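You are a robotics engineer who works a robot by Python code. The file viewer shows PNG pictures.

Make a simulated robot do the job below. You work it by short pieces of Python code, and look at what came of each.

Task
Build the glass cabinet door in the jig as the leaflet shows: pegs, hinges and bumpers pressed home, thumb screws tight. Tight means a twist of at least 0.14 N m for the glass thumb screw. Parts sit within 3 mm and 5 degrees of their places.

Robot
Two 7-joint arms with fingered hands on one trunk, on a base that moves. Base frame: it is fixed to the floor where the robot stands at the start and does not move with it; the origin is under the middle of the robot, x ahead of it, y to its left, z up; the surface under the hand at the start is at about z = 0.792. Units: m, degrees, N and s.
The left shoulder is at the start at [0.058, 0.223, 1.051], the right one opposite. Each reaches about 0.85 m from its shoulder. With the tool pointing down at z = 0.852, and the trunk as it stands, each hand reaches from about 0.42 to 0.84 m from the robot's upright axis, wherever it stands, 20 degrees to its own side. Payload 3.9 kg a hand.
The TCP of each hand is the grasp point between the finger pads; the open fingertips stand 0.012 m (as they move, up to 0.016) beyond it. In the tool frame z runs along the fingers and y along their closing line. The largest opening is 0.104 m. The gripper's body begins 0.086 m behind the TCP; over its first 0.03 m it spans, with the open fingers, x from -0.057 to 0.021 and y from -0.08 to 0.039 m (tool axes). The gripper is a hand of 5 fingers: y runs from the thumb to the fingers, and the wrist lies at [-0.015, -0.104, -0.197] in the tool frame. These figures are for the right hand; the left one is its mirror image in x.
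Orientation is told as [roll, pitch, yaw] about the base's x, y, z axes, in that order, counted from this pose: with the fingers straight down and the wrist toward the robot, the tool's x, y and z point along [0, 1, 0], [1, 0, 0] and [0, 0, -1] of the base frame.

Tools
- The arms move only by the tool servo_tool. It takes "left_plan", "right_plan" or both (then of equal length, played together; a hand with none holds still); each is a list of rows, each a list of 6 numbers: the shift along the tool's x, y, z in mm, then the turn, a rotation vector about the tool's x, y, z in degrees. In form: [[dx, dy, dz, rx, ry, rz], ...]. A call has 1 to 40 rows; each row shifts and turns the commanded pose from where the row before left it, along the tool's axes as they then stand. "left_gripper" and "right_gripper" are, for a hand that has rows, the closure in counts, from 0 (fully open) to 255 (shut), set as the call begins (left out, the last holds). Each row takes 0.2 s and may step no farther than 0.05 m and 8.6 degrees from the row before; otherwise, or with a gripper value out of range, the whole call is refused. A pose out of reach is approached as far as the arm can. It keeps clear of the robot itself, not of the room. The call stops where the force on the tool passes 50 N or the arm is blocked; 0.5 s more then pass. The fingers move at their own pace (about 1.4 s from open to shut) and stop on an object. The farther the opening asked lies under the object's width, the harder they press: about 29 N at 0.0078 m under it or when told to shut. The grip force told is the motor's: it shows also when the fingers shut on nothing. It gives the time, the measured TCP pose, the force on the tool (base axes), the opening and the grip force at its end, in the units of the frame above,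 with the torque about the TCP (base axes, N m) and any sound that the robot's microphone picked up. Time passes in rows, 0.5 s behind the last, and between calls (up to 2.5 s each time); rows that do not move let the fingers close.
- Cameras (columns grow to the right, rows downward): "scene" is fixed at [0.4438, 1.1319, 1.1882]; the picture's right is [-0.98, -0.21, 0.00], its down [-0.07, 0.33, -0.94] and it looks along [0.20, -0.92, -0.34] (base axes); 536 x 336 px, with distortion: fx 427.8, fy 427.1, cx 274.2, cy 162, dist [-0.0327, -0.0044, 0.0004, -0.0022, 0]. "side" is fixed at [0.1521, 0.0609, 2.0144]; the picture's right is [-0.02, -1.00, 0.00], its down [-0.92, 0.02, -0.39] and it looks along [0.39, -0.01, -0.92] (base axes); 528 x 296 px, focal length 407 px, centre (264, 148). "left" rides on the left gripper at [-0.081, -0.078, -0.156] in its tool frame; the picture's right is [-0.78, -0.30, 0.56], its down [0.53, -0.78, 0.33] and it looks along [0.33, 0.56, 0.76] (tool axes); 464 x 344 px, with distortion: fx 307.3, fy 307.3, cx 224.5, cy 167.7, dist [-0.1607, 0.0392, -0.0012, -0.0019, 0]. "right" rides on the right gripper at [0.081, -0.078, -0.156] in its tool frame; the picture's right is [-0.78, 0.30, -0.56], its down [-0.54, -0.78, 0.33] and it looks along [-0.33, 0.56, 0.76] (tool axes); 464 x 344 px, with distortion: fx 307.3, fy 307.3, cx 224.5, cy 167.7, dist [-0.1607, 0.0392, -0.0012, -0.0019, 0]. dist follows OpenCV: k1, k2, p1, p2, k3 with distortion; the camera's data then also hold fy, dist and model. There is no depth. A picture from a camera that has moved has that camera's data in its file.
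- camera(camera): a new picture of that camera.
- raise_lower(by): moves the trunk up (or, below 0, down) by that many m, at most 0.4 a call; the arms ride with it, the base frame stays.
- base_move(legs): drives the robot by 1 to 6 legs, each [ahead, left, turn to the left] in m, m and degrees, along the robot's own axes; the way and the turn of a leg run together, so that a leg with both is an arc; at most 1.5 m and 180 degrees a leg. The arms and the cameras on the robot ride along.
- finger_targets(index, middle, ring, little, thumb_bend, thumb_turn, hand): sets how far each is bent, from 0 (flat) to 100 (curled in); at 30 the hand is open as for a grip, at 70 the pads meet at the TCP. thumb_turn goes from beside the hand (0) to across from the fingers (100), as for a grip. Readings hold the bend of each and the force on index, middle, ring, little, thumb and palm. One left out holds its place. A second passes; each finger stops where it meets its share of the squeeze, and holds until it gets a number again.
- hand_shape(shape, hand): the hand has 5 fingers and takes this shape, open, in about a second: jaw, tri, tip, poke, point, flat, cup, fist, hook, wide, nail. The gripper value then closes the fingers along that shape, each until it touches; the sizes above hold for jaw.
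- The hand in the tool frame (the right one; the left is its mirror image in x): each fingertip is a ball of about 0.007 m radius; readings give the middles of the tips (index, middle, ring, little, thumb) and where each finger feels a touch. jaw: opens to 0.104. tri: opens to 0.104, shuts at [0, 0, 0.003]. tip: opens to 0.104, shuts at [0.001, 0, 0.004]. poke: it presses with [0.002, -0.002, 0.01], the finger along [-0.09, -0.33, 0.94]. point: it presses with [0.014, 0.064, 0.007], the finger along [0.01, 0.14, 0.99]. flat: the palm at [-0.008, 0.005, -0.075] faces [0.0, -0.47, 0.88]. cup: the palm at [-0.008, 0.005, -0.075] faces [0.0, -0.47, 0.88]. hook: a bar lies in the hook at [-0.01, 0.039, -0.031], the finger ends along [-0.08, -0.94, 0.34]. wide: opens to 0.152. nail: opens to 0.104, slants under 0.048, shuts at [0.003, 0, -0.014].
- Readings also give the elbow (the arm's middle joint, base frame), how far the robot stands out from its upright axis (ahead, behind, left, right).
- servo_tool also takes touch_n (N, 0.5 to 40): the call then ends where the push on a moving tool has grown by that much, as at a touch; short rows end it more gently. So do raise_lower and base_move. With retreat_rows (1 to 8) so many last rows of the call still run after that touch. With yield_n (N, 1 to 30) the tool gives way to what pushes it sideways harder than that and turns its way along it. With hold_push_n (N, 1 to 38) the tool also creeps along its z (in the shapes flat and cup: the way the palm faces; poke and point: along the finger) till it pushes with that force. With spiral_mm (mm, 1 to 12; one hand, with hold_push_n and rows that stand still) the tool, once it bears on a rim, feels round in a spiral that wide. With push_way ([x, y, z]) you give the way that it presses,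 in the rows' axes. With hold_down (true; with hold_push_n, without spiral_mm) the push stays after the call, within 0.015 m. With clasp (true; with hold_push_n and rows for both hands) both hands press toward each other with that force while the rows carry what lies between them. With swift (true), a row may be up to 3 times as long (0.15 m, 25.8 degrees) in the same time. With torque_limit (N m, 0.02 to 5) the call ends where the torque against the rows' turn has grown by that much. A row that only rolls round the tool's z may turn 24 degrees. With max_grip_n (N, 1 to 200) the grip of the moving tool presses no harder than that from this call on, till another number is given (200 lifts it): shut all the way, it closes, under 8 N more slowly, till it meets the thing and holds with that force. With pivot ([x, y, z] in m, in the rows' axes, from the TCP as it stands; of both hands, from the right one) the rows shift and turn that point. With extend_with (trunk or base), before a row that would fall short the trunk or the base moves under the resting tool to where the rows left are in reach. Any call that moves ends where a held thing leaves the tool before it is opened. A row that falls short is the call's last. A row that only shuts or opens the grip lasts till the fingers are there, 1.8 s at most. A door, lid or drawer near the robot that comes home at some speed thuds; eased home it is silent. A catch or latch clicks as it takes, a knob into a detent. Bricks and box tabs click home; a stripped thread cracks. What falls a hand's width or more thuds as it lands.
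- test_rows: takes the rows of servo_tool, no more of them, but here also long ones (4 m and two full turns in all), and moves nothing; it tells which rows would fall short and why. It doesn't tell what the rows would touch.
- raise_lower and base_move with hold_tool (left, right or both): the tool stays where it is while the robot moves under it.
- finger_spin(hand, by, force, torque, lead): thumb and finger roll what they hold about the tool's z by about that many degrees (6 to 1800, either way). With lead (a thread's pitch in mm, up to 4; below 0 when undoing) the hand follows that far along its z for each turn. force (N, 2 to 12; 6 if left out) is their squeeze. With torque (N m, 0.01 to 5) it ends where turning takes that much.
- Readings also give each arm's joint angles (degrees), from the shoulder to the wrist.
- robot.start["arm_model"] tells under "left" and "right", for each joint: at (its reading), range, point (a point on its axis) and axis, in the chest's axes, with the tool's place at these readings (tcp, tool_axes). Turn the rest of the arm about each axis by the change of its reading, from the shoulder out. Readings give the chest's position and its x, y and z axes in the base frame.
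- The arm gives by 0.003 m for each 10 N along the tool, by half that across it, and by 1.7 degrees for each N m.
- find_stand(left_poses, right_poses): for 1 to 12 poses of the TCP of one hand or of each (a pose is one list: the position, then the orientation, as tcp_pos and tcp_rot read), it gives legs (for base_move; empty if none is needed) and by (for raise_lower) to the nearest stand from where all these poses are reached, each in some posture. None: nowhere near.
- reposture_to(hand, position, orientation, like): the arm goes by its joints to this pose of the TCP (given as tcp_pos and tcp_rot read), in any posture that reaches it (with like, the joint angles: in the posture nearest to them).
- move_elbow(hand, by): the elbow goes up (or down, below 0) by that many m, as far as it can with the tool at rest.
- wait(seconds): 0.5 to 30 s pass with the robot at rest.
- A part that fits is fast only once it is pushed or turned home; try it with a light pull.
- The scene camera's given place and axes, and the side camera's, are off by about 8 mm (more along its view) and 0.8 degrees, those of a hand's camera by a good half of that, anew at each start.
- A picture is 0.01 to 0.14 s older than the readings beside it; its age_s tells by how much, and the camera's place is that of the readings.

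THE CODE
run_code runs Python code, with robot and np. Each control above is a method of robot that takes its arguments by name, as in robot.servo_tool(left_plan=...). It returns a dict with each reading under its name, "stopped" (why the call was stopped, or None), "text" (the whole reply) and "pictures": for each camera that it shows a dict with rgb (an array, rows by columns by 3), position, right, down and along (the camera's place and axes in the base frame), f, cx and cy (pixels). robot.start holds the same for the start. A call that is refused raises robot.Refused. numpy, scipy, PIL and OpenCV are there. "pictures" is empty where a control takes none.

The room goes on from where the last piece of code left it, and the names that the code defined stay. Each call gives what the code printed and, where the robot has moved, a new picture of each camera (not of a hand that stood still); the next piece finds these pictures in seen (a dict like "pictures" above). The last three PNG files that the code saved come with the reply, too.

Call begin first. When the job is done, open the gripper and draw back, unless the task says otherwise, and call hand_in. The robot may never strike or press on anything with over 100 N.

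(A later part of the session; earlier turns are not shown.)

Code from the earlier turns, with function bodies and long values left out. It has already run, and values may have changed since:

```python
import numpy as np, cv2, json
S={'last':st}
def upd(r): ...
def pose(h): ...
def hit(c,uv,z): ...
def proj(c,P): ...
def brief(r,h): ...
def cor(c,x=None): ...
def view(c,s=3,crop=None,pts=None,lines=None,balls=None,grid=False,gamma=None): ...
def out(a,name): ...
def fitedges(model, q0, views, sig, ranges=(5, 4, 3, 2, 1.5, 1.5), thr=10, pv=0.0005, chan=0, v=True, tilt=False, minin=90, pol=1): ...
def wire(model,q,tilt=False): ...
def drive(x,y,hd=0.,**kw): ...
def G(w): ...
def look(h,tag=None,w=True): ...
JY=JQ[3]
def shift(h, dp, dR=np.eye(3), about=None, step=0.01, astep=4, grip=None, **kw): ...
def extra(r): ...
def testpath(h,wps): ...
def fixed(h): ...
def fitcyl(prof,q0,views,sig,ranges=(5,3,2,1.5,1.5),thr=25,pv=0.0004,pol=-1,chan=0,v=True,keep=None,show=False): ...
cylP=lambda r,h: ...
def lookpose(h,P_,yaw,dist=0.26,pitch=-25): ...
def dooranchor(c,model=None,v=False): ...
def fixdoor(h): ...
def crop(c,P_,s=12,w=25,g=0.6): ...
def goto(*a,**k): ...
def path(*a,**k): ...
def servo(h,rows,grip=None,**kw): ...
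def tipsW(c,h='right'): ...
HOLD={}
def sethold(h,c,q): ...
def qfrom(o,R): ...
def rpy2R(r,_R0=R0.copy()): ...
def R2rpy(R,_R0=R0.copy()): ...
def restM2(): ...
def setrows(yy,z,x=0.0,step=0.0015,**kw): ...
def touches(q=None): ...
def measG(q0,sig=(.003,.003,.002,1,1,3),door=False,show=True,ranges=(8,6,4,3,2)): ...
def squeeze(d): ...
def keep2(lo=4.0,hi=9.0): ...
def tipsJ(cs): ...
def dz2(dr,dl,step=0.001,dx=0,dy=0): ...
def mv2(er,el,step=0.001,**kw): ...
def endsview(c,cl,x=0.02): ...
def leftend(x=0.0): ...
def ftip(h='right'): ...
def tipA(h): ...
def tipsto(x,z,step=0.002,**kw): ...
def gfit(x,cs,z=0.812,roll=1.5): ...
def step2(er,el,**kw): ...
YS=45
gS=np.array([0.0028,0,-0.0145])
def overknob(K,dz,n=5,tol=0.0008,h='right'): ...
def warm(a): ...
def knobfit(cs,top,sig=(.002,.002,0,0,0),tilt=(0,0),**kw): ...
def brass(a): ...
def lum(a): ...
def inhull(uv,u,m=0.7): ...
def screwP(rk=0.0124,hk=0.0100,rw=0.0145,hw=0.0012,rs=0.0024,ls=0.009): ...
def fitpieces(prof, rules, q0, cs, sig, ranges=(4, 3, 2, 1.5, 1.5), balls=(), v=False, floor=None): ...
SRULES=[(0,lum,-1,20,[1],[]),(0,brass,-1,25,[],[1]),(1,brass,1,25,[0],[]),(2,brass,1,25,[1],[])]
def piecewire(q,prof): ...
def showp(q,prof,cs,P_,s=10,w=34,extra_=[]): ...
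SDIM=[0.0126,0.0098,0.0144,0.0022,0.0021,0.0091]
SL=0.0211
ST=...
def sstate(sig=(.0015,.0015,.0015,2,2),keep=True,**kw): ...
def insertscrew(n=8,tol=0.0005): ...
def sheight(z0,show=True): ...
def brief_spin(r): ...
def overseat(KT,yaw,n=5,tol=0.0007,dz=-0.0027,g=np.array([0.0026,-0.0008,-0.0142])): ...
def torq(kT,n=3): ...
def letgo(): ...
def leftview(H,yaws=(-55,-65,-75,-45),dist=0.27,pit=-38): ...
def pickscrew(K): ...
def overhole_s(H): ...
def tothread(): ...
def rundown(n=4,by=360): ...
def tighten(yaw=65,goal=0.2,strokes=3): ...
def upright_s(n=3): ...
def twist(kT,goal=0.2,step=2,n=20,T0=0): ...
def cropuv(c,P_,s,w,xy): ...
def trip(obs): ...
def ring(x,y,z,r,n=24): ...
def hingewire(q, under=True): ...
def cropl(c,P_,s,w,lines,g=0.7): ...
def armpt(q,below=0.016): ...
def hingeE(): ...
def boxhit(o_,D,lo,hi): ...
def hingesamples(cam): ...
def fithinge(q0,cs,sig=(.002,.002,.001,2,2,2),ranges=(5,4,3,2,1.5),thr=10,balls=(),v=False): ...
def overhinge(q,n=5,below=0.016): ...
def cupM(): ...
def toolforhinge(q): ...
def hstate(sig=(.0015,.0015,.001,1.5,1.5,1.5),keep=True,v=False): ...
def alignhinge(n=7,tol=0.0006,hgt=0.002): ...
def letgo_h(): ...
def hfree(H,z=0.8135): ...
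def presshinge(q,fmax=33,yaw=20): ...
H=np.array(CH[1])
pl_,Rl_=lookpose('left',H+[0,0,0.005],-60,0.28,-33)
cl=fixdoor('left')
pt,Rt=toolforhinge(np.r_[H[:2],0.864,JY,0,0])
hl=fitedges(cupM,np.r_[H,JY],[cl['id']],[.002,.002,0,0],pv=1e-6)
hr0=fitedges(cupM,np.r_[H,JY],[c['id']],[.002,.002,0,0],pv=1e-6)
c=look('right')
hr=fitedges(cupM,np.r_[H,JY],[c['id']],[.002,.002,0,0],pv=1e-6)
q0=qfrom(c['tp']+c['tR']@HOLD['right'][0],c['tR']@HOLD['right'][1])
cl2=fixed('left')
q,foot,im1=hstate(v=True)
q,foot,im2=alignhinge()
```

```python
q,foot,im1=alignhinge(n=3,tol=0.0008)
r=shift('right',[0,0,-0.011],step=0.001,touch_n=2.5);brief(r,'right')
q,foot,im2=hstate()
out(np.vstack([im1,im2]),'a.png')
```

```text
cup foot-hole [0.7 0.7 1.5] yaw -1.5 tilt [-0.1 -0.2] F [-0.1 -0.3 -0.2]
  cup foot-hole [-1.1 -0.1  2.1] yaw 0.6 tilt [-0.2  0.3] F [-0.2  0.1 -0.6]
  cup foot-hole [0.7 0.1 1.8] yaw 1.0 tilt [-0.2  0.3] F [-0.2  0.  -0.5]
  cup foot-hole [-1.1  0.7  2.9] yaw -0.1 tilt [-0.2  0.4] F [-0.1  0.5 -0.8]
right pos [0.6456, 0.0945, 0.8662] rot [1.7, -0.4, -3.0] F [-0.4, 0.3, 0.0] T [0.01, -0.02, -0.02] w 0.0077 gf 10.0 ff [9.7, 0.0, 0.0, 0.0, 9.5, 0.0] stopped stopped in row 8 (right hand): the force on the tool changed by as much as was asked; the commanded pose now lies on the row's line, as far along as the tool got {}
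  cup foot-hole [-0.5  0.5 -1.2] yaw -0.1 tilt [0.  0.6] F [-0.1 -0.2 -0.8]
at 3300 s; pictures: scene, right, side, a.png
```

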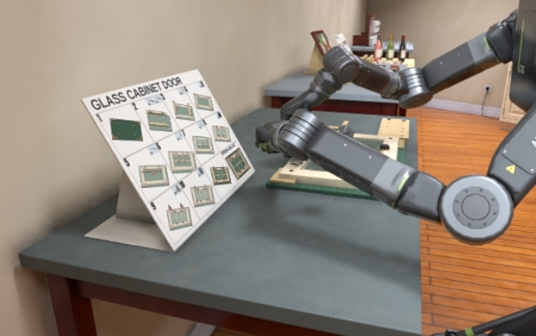

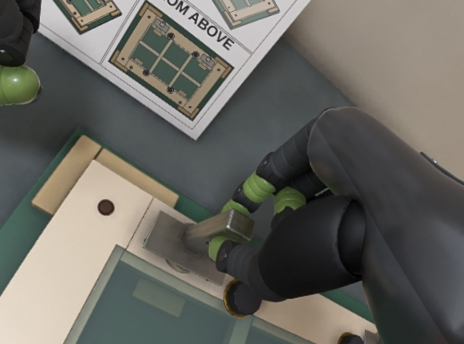

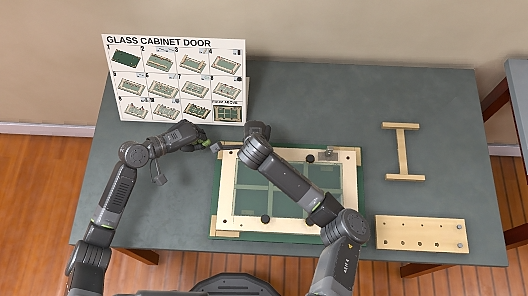

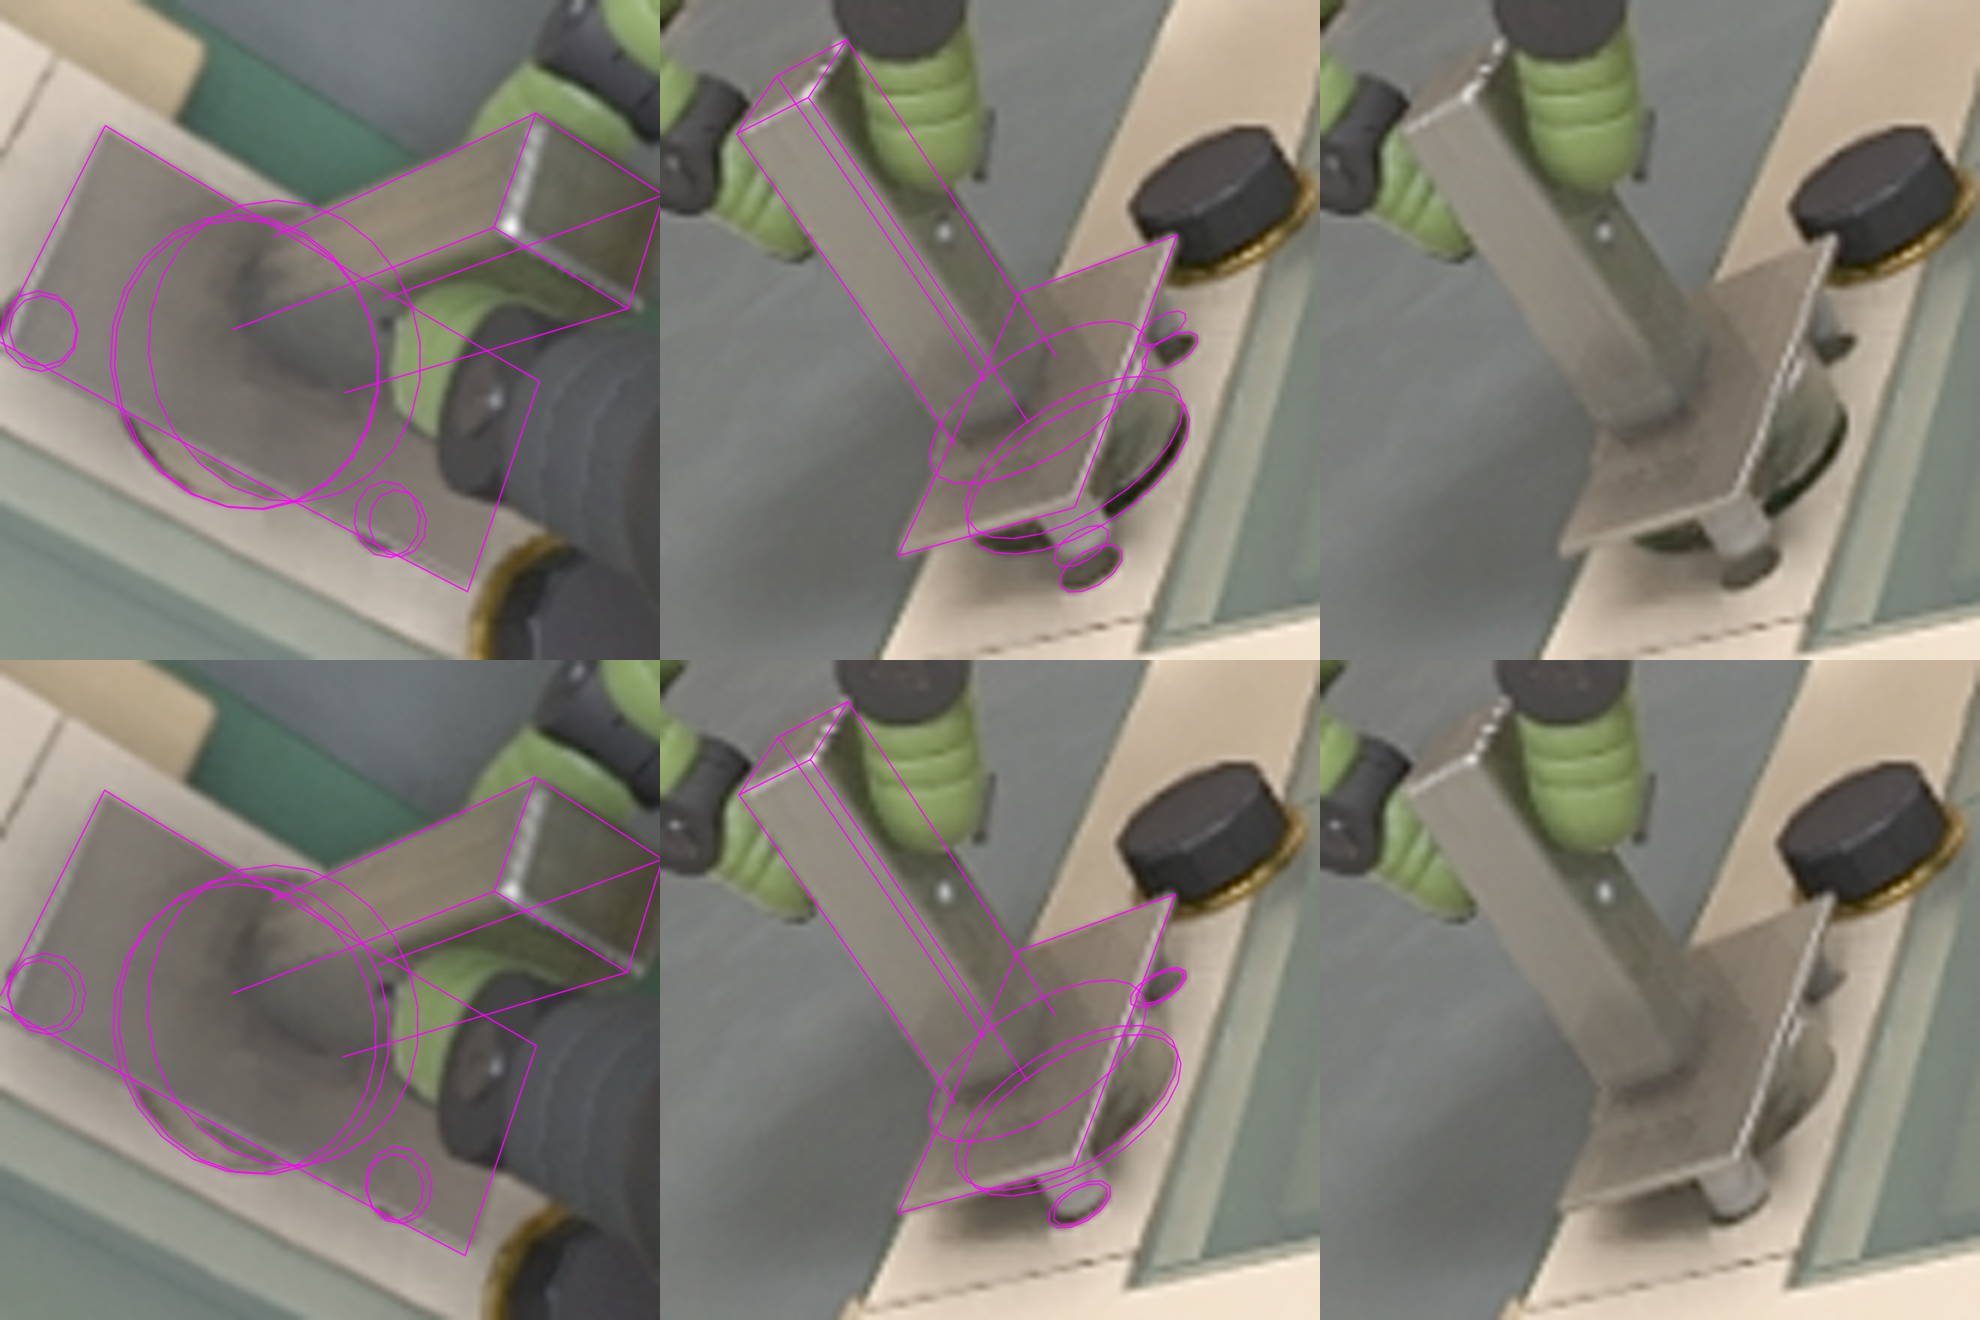

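```python
for i in range(10):
    r=shift('right',[0,0,-0.0018],step=0.0009);ex=extra(r)
    r=upd(robot.wait(seconds=0.5));F=np.array(r['right_mean force']);print(pose('right')[0],F,ex)
    if F[2]>3.5 or np.linalg.norm(F[:2])>4: break
q,foot,im2=hstate();print('plate top %.1f'%((q[2]-0.812)*1000))
out(im2,'a.png')
```

```text
[0.6457 0.0948 0.8657] [ 0.42 -0.3   0.12] {}
[0.6461 0.0946 0.863 ] [ 0.38  0.29 -0.77] {}
[0.6462 0.0944 0.8626] [ 0.56 -0.52 -0.38] {}
[0.644  0.0947 0.8612] [ 0.24 -0.54  0.05] {}
[0.6455 0.0956 0.8572] [1.32 0.54 1.26] {}
[0.6459 0.095  0.8575] [0.42 0.45 2.79] {}
  HEARD snap
[0.6473 0.095  0.856 ] [-0.68  0.8   5.61] {'heard': 'snap'}
  cup foot-hole [ -0.4   0.6 -10.5] yaw 0.5 tilt [-1.5 -0. ] F [-0.2  0.9  5.3]
plate top 1.5
at 3311 s; pictures: scene, right, side, a.png
```

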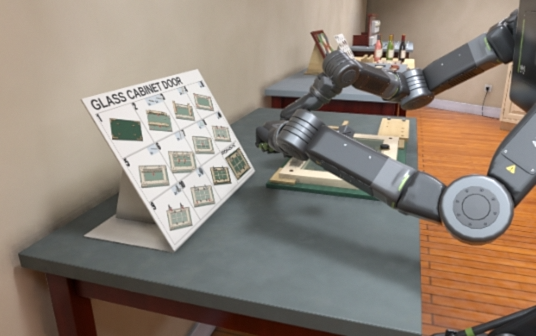

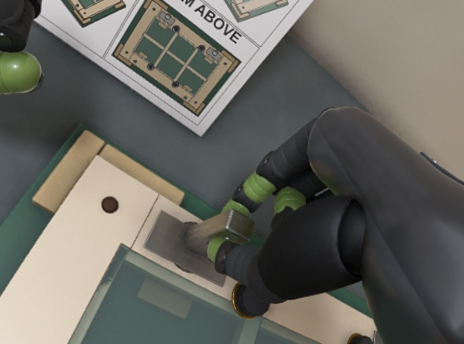

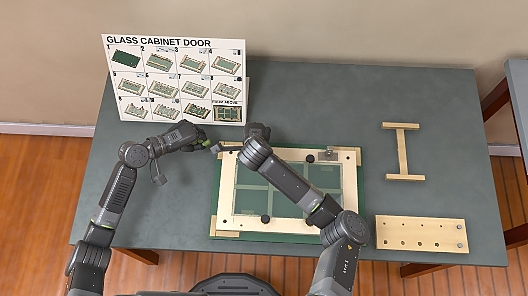

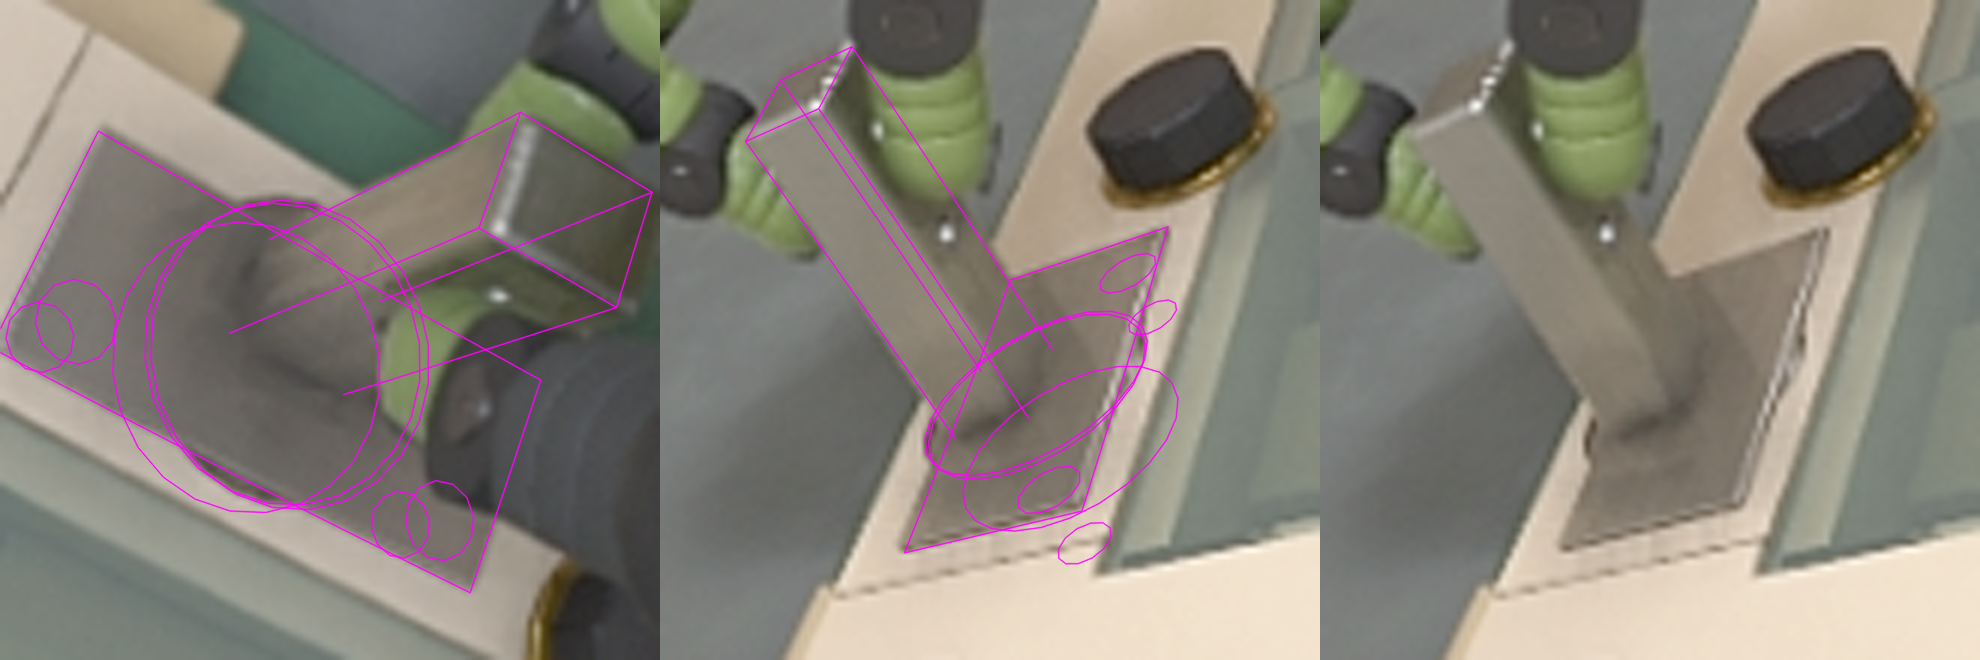

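```python
for i in range(4):
    r=shift('right',[0,0,0.0012],step=0.0006);ex=extra(r)
    r=upd(robot.wait(seconds=0.5));F=np.array(r['right_mean force']);print(pose('right')[0],F,ex)
    if F[2]<-3: break
q,foot,im2=hstate(keep=False);print('plate top %.1f'%((q[2]-0.812)*1000))
if F[2]<-3: shift('right',[0,0,-0.001],step=0.0006)
letgo_h()
q,im=hfree(H)
out(np.vstack([im2,im]),'a.png')
```

```text
[0.6457 0.0956 0.8559] [1.85 0.69 3.13] {}
[0.6455 0.0959 0.8562] [1.02 0.8  0.95] {}
[0.645  0.0948 0.8578] [ 0.26  1.9  -1.06] {}
[0.6451 0.0947 0.8579] [ 0.39  2.98 -1.74] {}
  cup foot-hole [ -0.4   0.6 -10.4] yaw 0.6 tilt [-1.5 -0.1] F [-0.4  3.  -2. ]
plate top 1.6
  plate top over stile 0.4 xy [-0.1 -0. ] yaw 0.7 [-0.3  0.2]
at 3321 s; pictures: scene, right, side, a.png
```

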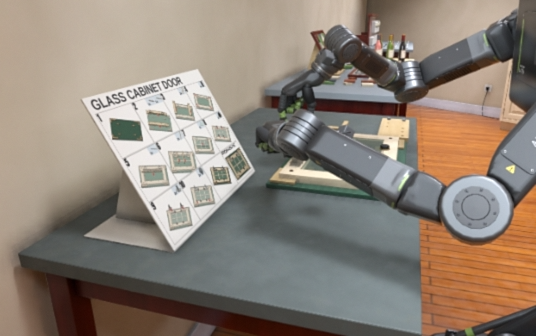

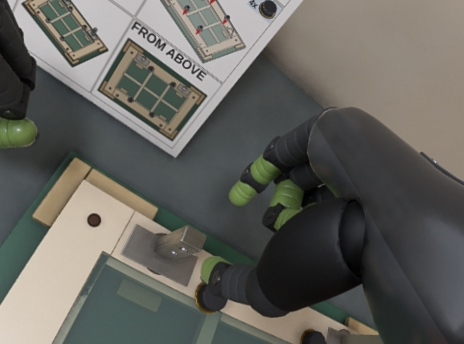

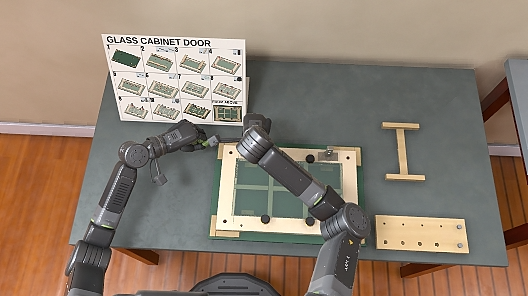

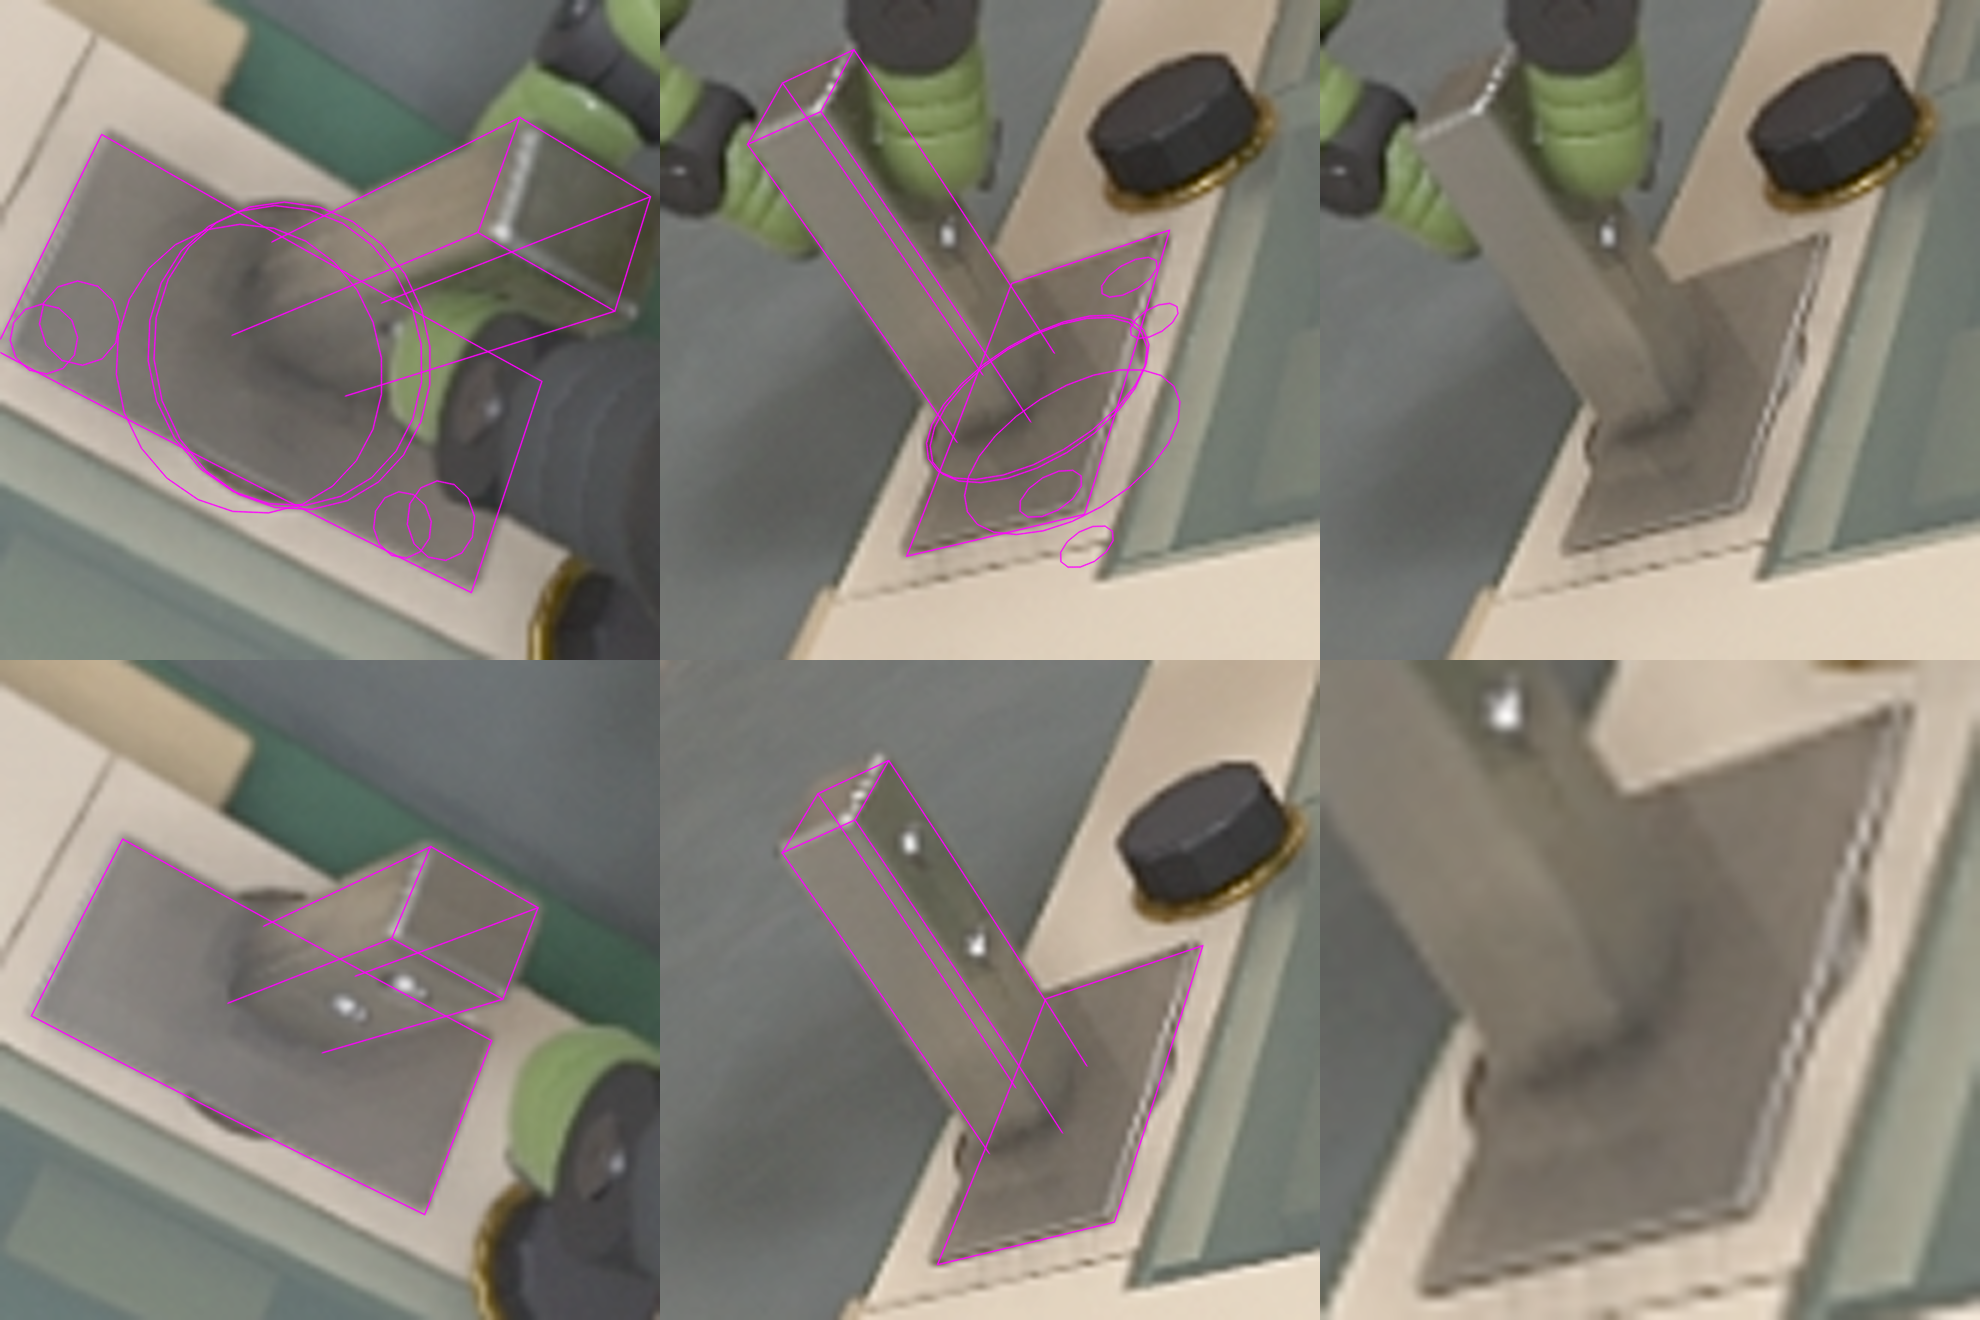

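```python
qHB=q.copy();qHB[2]=0.8135
pl_,Rl_=pose('left')
r=path('left',[(pl_+[-0.02,0.04,0.05],Rl_),(np.array([0.58,0.40,0.97]),rpy2R([0,-10,-30]))],step=0.02,astep=5)
shift('right',[0,0,0.02],step=0.01)
upd(robot.hand_shape(shape='poke',hand='right'))
presshinge(qHB,fmax=22,yaw=10)
c=look('right');dooranchor(c);q=fithinge(qHB,[c],(.0005,.0005,.002,1,.5,.5),balls=[(t_,0.011) for t_ in tipsW(c)],v=True)
out(np.hstack([view(c,2),cropl(c,q[:3]+[0,0,0.02],4,86,hingewire(q,False))]),'a.png')
```

```text
left pos [0.5814, 0.3992, 0.9697] rot [0.0, -10.1, -30.0] F [-0.5, 0.2, 0.4] T [0.02, -0.02, 0.01] w 0.096 gf 0.0 ff [0.0, 0.0, 0.0, 0.0, 0.0, 0.0] stopped None {}
  finger off [-0.8  0.1 -1. ]
  press 0.5mm/0N -1.1mm/2N -0.5mm/6N -0.5mm/9N -3.0mm/13N -1.5mm/15N -1.7mm/18N 0.0mm/21N 0.8mm/26N at [120.5 124. ] [-1.26, -1.67, 25.85]
hinge [ 0.6394  0.0963  0.8133 -3.0205  0.0414 -0.0446] [108] med 0.39
at 3346 s; pictures: scene, right, left, side, a.png
```

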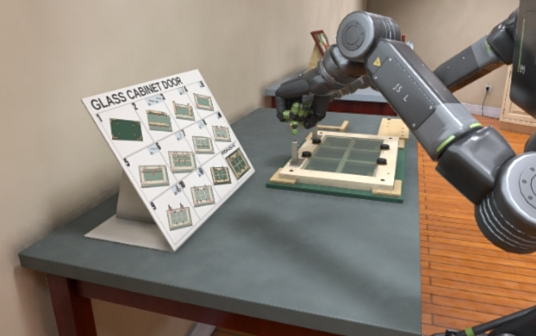

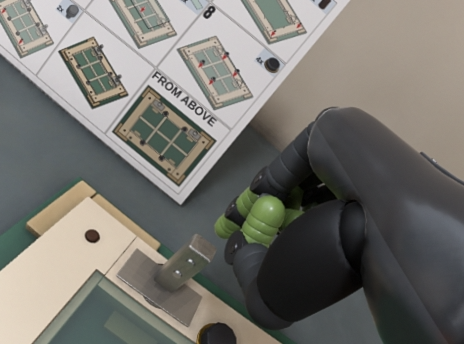

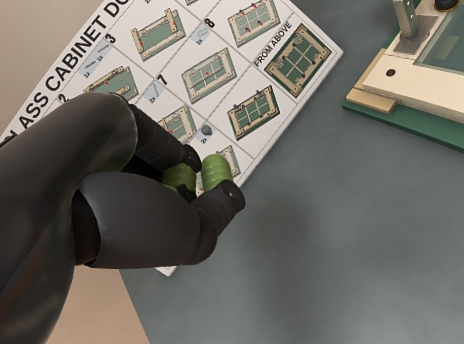

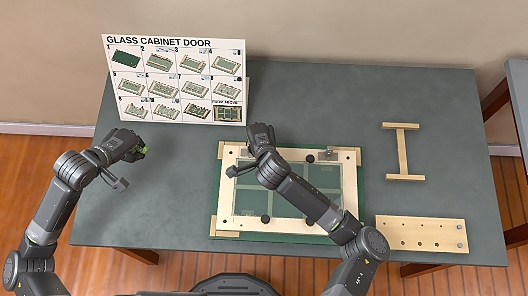

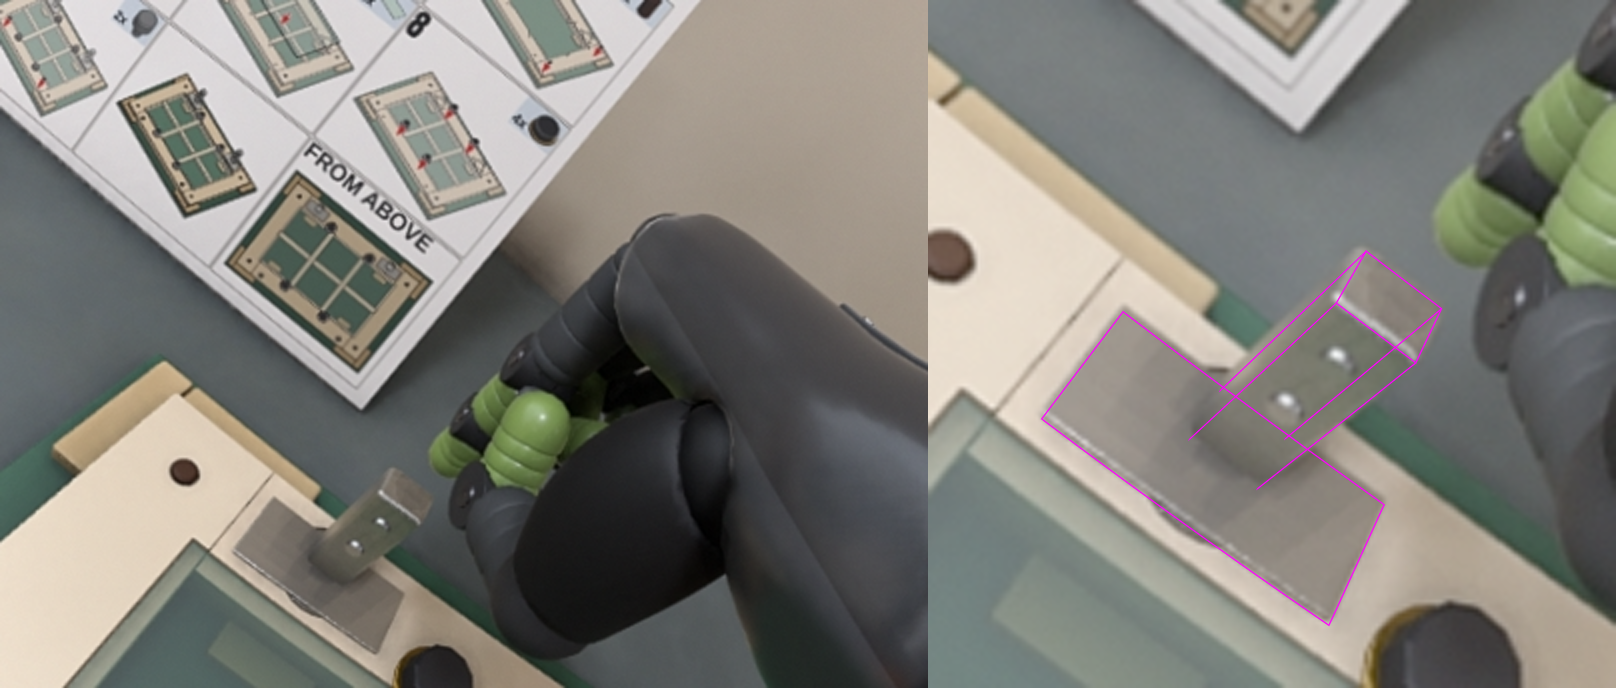

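```python
p,R=pose('right');print(p,R2rpy(R),YS)
r=path('right',[(p+[0,0,0.05],R),(np.array([0.62,0.0,0.96]),rpy2R([0,0,30]))],step=0.02,astep=5)
upd(robot.hand_shape(shape='nail',hand='right'));servo('right',[[0]*6]*3,G(0.03))
drive(-0.14,-0.25)
print(pose('right')[0],pose('left')[0],S['last']['right_joint angles'])
```

```text
[0.6468 0.0943 0.8952] [  5.2 -19.5   9.4] 45
right pos [0.6171, -0.0032, 0.9627] rot [0.4, -0.2, 29.7] F [0.0, 0.2, 0.7] T [0.03, -0.01, 0.02] w 0.0 gf 0.0 ff [0.0, 0.0, 0.0, 0.0, 0.1, 0.0] stopped None {}
base [-0.1431 -0.2411  0.1   ] None {}
[ 0.4005 -0.4229  0.9635] [ 0.3515 -0.0229  0.9684] [64.1, 43.0, -48.0, 99.2, 63.4, -76.7, 12.7]
at 3355 s; pictures: scene, right, left, side
```

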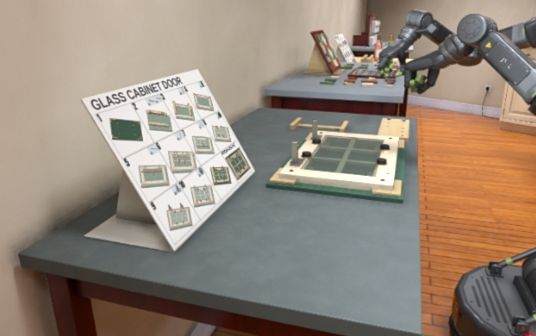

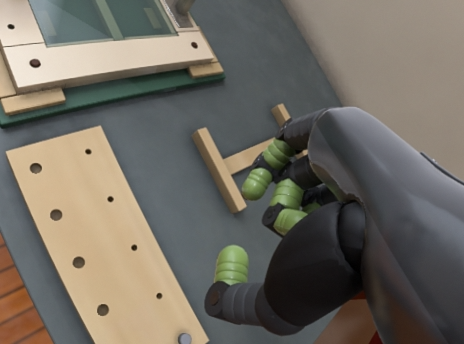

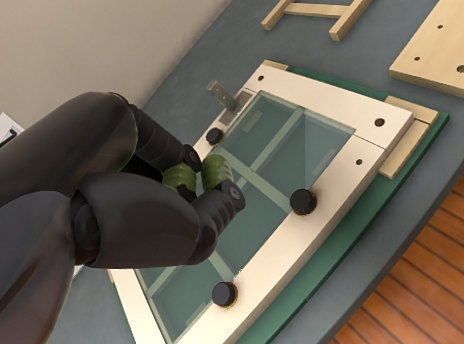

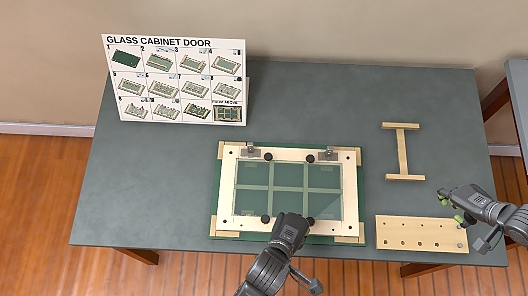

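```python
B0=[np.array([0.392,-0.517,0.802]),np.array([0.338,-0.510,0.802])]
BV=[];ims=[]
for yaw,P_,dz in((45,B0[0],0.03),(80,(B0[0]+B0[1])/2,0.035),(5,(B0[0]+B0[1])/2,0.035),(45,B0[1],0.03)):
    R=rpy2R([0,0,yaw]);p=P_+[0,0,dz]-R@gS
    p0,R0_=pose('right')
    path('right',[(np.r_[p[:2],max(p0[2]-0.05,p[2])],R),(p,R)],step=0.02,astep=6)
    c=look('right');BV.append(c)
    ims.append(np.vstack([crop(c,b,8,30,0.7) for b in B0]))
out(np.hstack(ims),'a.png')
```

```text
right pos [0.3939, -0.5181, 0.8169] rot [0.1, 0.3, 45.0] F [-0.8, 0.1, 0.5] T [-0.02, -0.01, -0.01] w 0.0301 gf 0.0 ff [0.1, 0.1, 0.0, 0.0, 0.1, 0.0] stopped None {}
right pos [0.3688, -0.5149, 0.822] rot [-0.3, -0.3, 80.2] F [-0.6, 1.6, 0.5] T [0.0, -0.02, -0.01] w 0.0301 gf 0.0 ff [0.1, 0.0, 0.1, 0.0, 0.0, 0.0] stopped None {}
right pos [0.3669, -0.5169, 0.8228] rot [0.1, -0.1, 5.0] F [0.1, 0.1, 0.1] T [0.0, -0.04, 0.0] w 0.0301 gf 0.1 ff [0.0, 0.1, 0.0, 0.1, 0.0, 0.1] stopped None {}
right pos [0.3403, -0.5116, 0.818] rot [-0.1, -0.1, 44.8] F [0.2, 0.0, -0.6] T [0.03, 0.0, 0.01] w 0.0301 gf 0.0 ff [0.0, 0.0, 0.1, 0.0, 0.0, 0.0] stopped None {}
at 3366 s; pictures: scene, right, side, a.png
```

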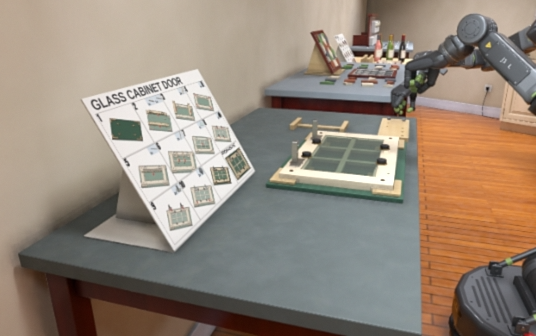

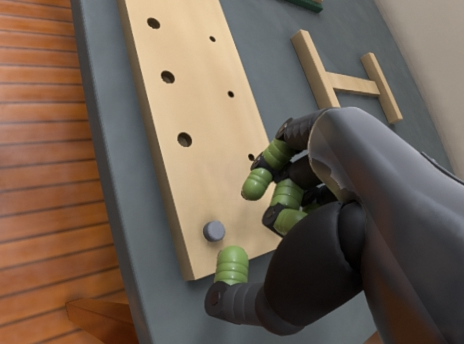

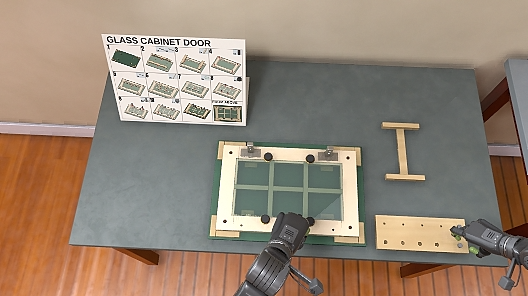

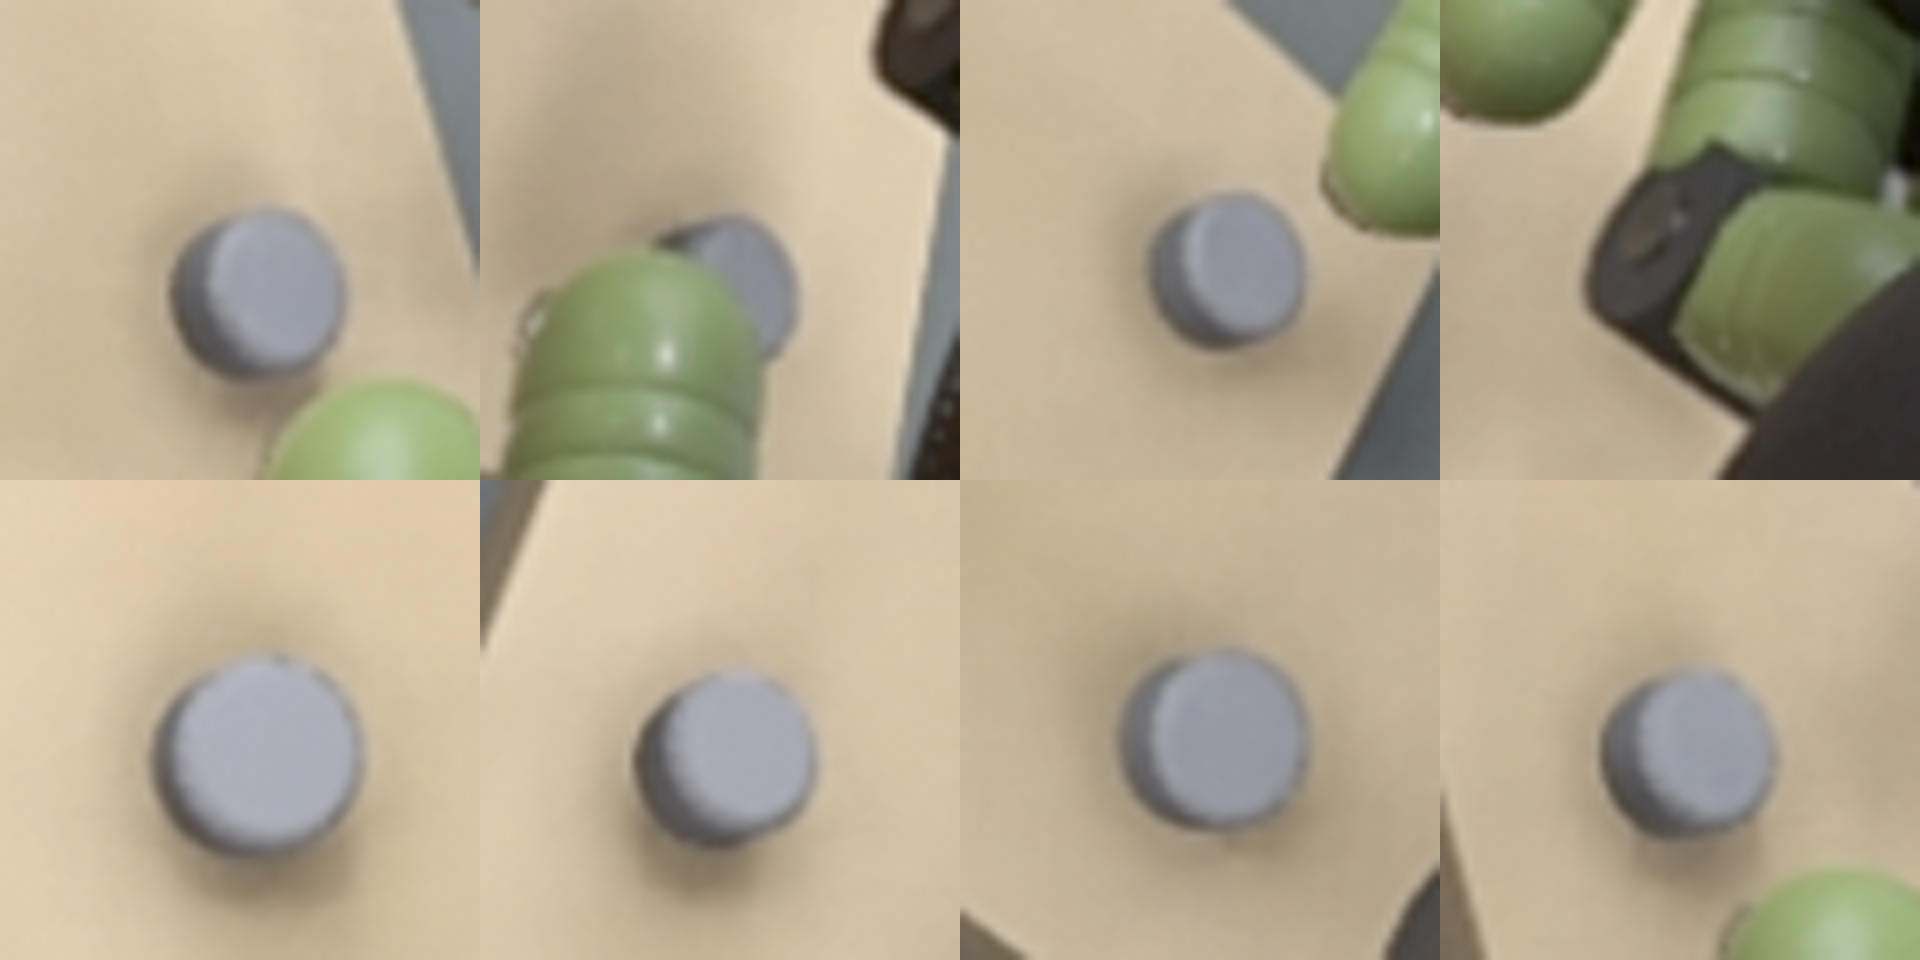

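```python
print(SRULES,SDIM,SL)
BQ=[]
for k,ids in((0,[0,2]),(1,[0,1,2,3])):
    P0=hit(cor(BV[0]),proj(cor(BV[0]),B0[k])+[3.5,5.5 if k==0 else 4],0.802)
    q=fitcyl(cylP,np.r_[P0,0,0,0.0062,0.006],[BV[i]['id'] for i in ids],[.003,.003,.002,0,0,.001,.002],ranges=(6,4,3,2,1.5),chan=warm,thr=14)
    BQ.append(q)
ims=[np.vstack([cropl(c,q[:3],8,30,piecewire(q,lambda r,h:[cylP(r,h)])) for q in BQ]) for c in BV]
out(np.hstack(ims),'a.png')
```

```text
[(0, <function lum at 0x7fc37367e660>, -1, 20, [1], []), (0, <function brass at 0x7fc37367f380>, -1, 25, [], [1]), (1, <function brass at 0x7fc37367f380>, 1, 25, [0], []), (2, <function brass at 0x7fc37367f380>, 1, 25, [1], [])] [0.0126, 0.0098, 0.0144, 0.0022, 0.0021, 0.0091] 0.0211
cyl [ 0.3935 -0.5207  0.8022  0.      0.      0.0062  0.0051] [44, 40]
cyl [ 0.3388 -0.5117  0.8029  0.      0.      0.0062  0.0048] [53, 46, 47, 44]
at 3366 s; pictures: a.png
```

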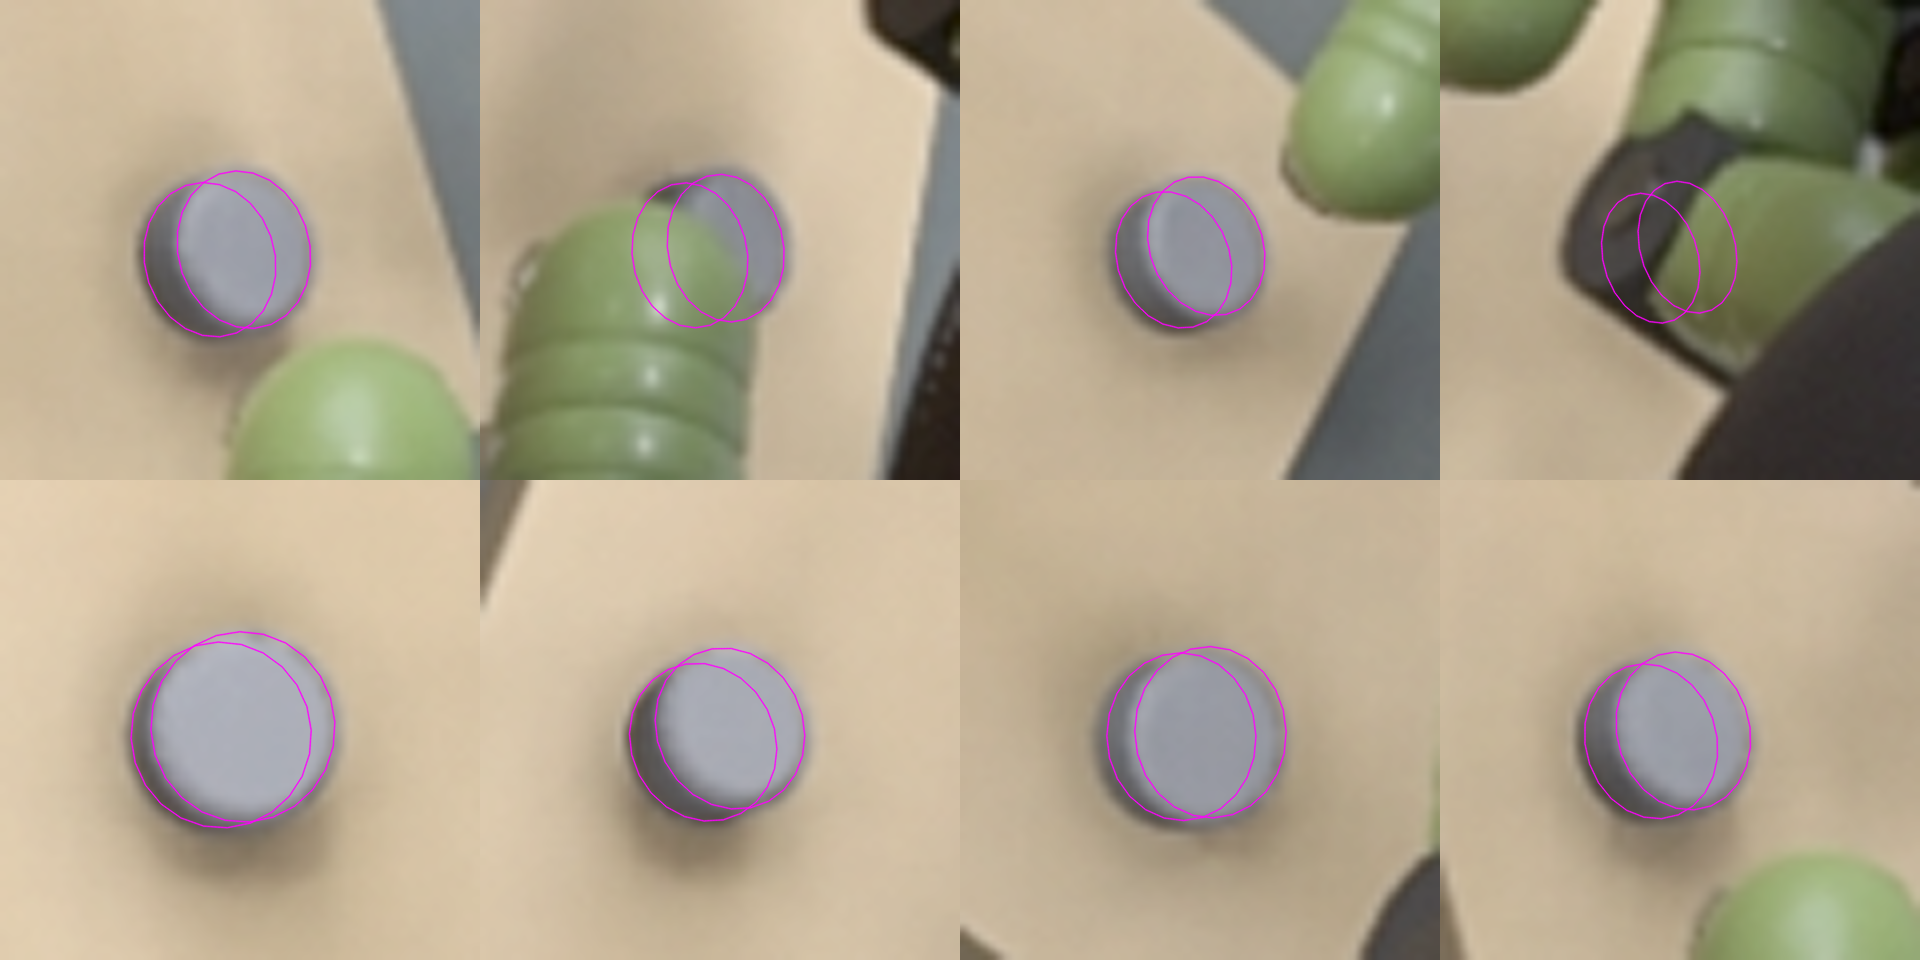

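```python
BD=[0.0063,0.0055]
def bumpfit(cs,top,sig=(.002,.002,0,0,0),tilt=(0,0),**kw):
    return fitcyl(cylP,np.r_[top,tilt,BD],[c['id'] for c in cs],list(sig)+[0,0],**dict(dict(pv=1e-6,chan=warm,thr=12,v=False,ranges=(5,3,2,1.5,1.5)),**kw))
Bp=np.r_[BQ[1][:2],0.8022]
servo('right',[[0]*6]*3,G(0.025));r=upd(robot.wait(seconds=0.6));print(r['right_fingertips'])
for yaw in(-45,-55,-65):
    p,Rl=lookpose('left',Bp+[0,0,0.003],yaw,0.27,-38);p0=pose('left')[0]
    wp=[(np.r_[p[:2],0.90],Rl),(p,Rl)];t=testpath('left',wp);print(yaw,p.round(3),t[:420])
```

```text
[[0.0022, 0.0212, -0.014], [-0.0088, -0.0044, -0.0471], [-0.025, -0.0064, -0.0545], [-0.0352, -0.0072, -0.0617], [0.0026, -0.0196, -0.0151]]
-45 [ 0.327 -0.375  0.842] every row is in reach
left fingertips at the last pose, as now bent (base frame): [[0.295, -0.349, 0.884], [0.306, -0.337, 0.882], [0.312, -0.324, 0.884], [0.319, -0.313, 0.888], [0.315, -0.389, 0.868]]
-55 [ 0.35  -0.375  0.842] every row is in reach
left fingertips at the last pose, as now bent (base frame): [[0.324, -0.344, 0.884], [0.336, -0.334, 0.882], [0.345, -0.322, 0.884], [0.354, -0.312, 0.888], [0.336, -0.387, 0.868]]
-65 [ 0.374 -0.379  0.842] every row is in reach
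left fingertips at the last pose, as now bent (base frame): [[0.353, -0.344, 0.884], [0.367, -0.336, 0.882], [0.377, -0.325, 0.884], [0.388, -0.318, 0.888], [0.358, -0.388, 0.868]]
at 3368 s; pictures: scene, right, side
```

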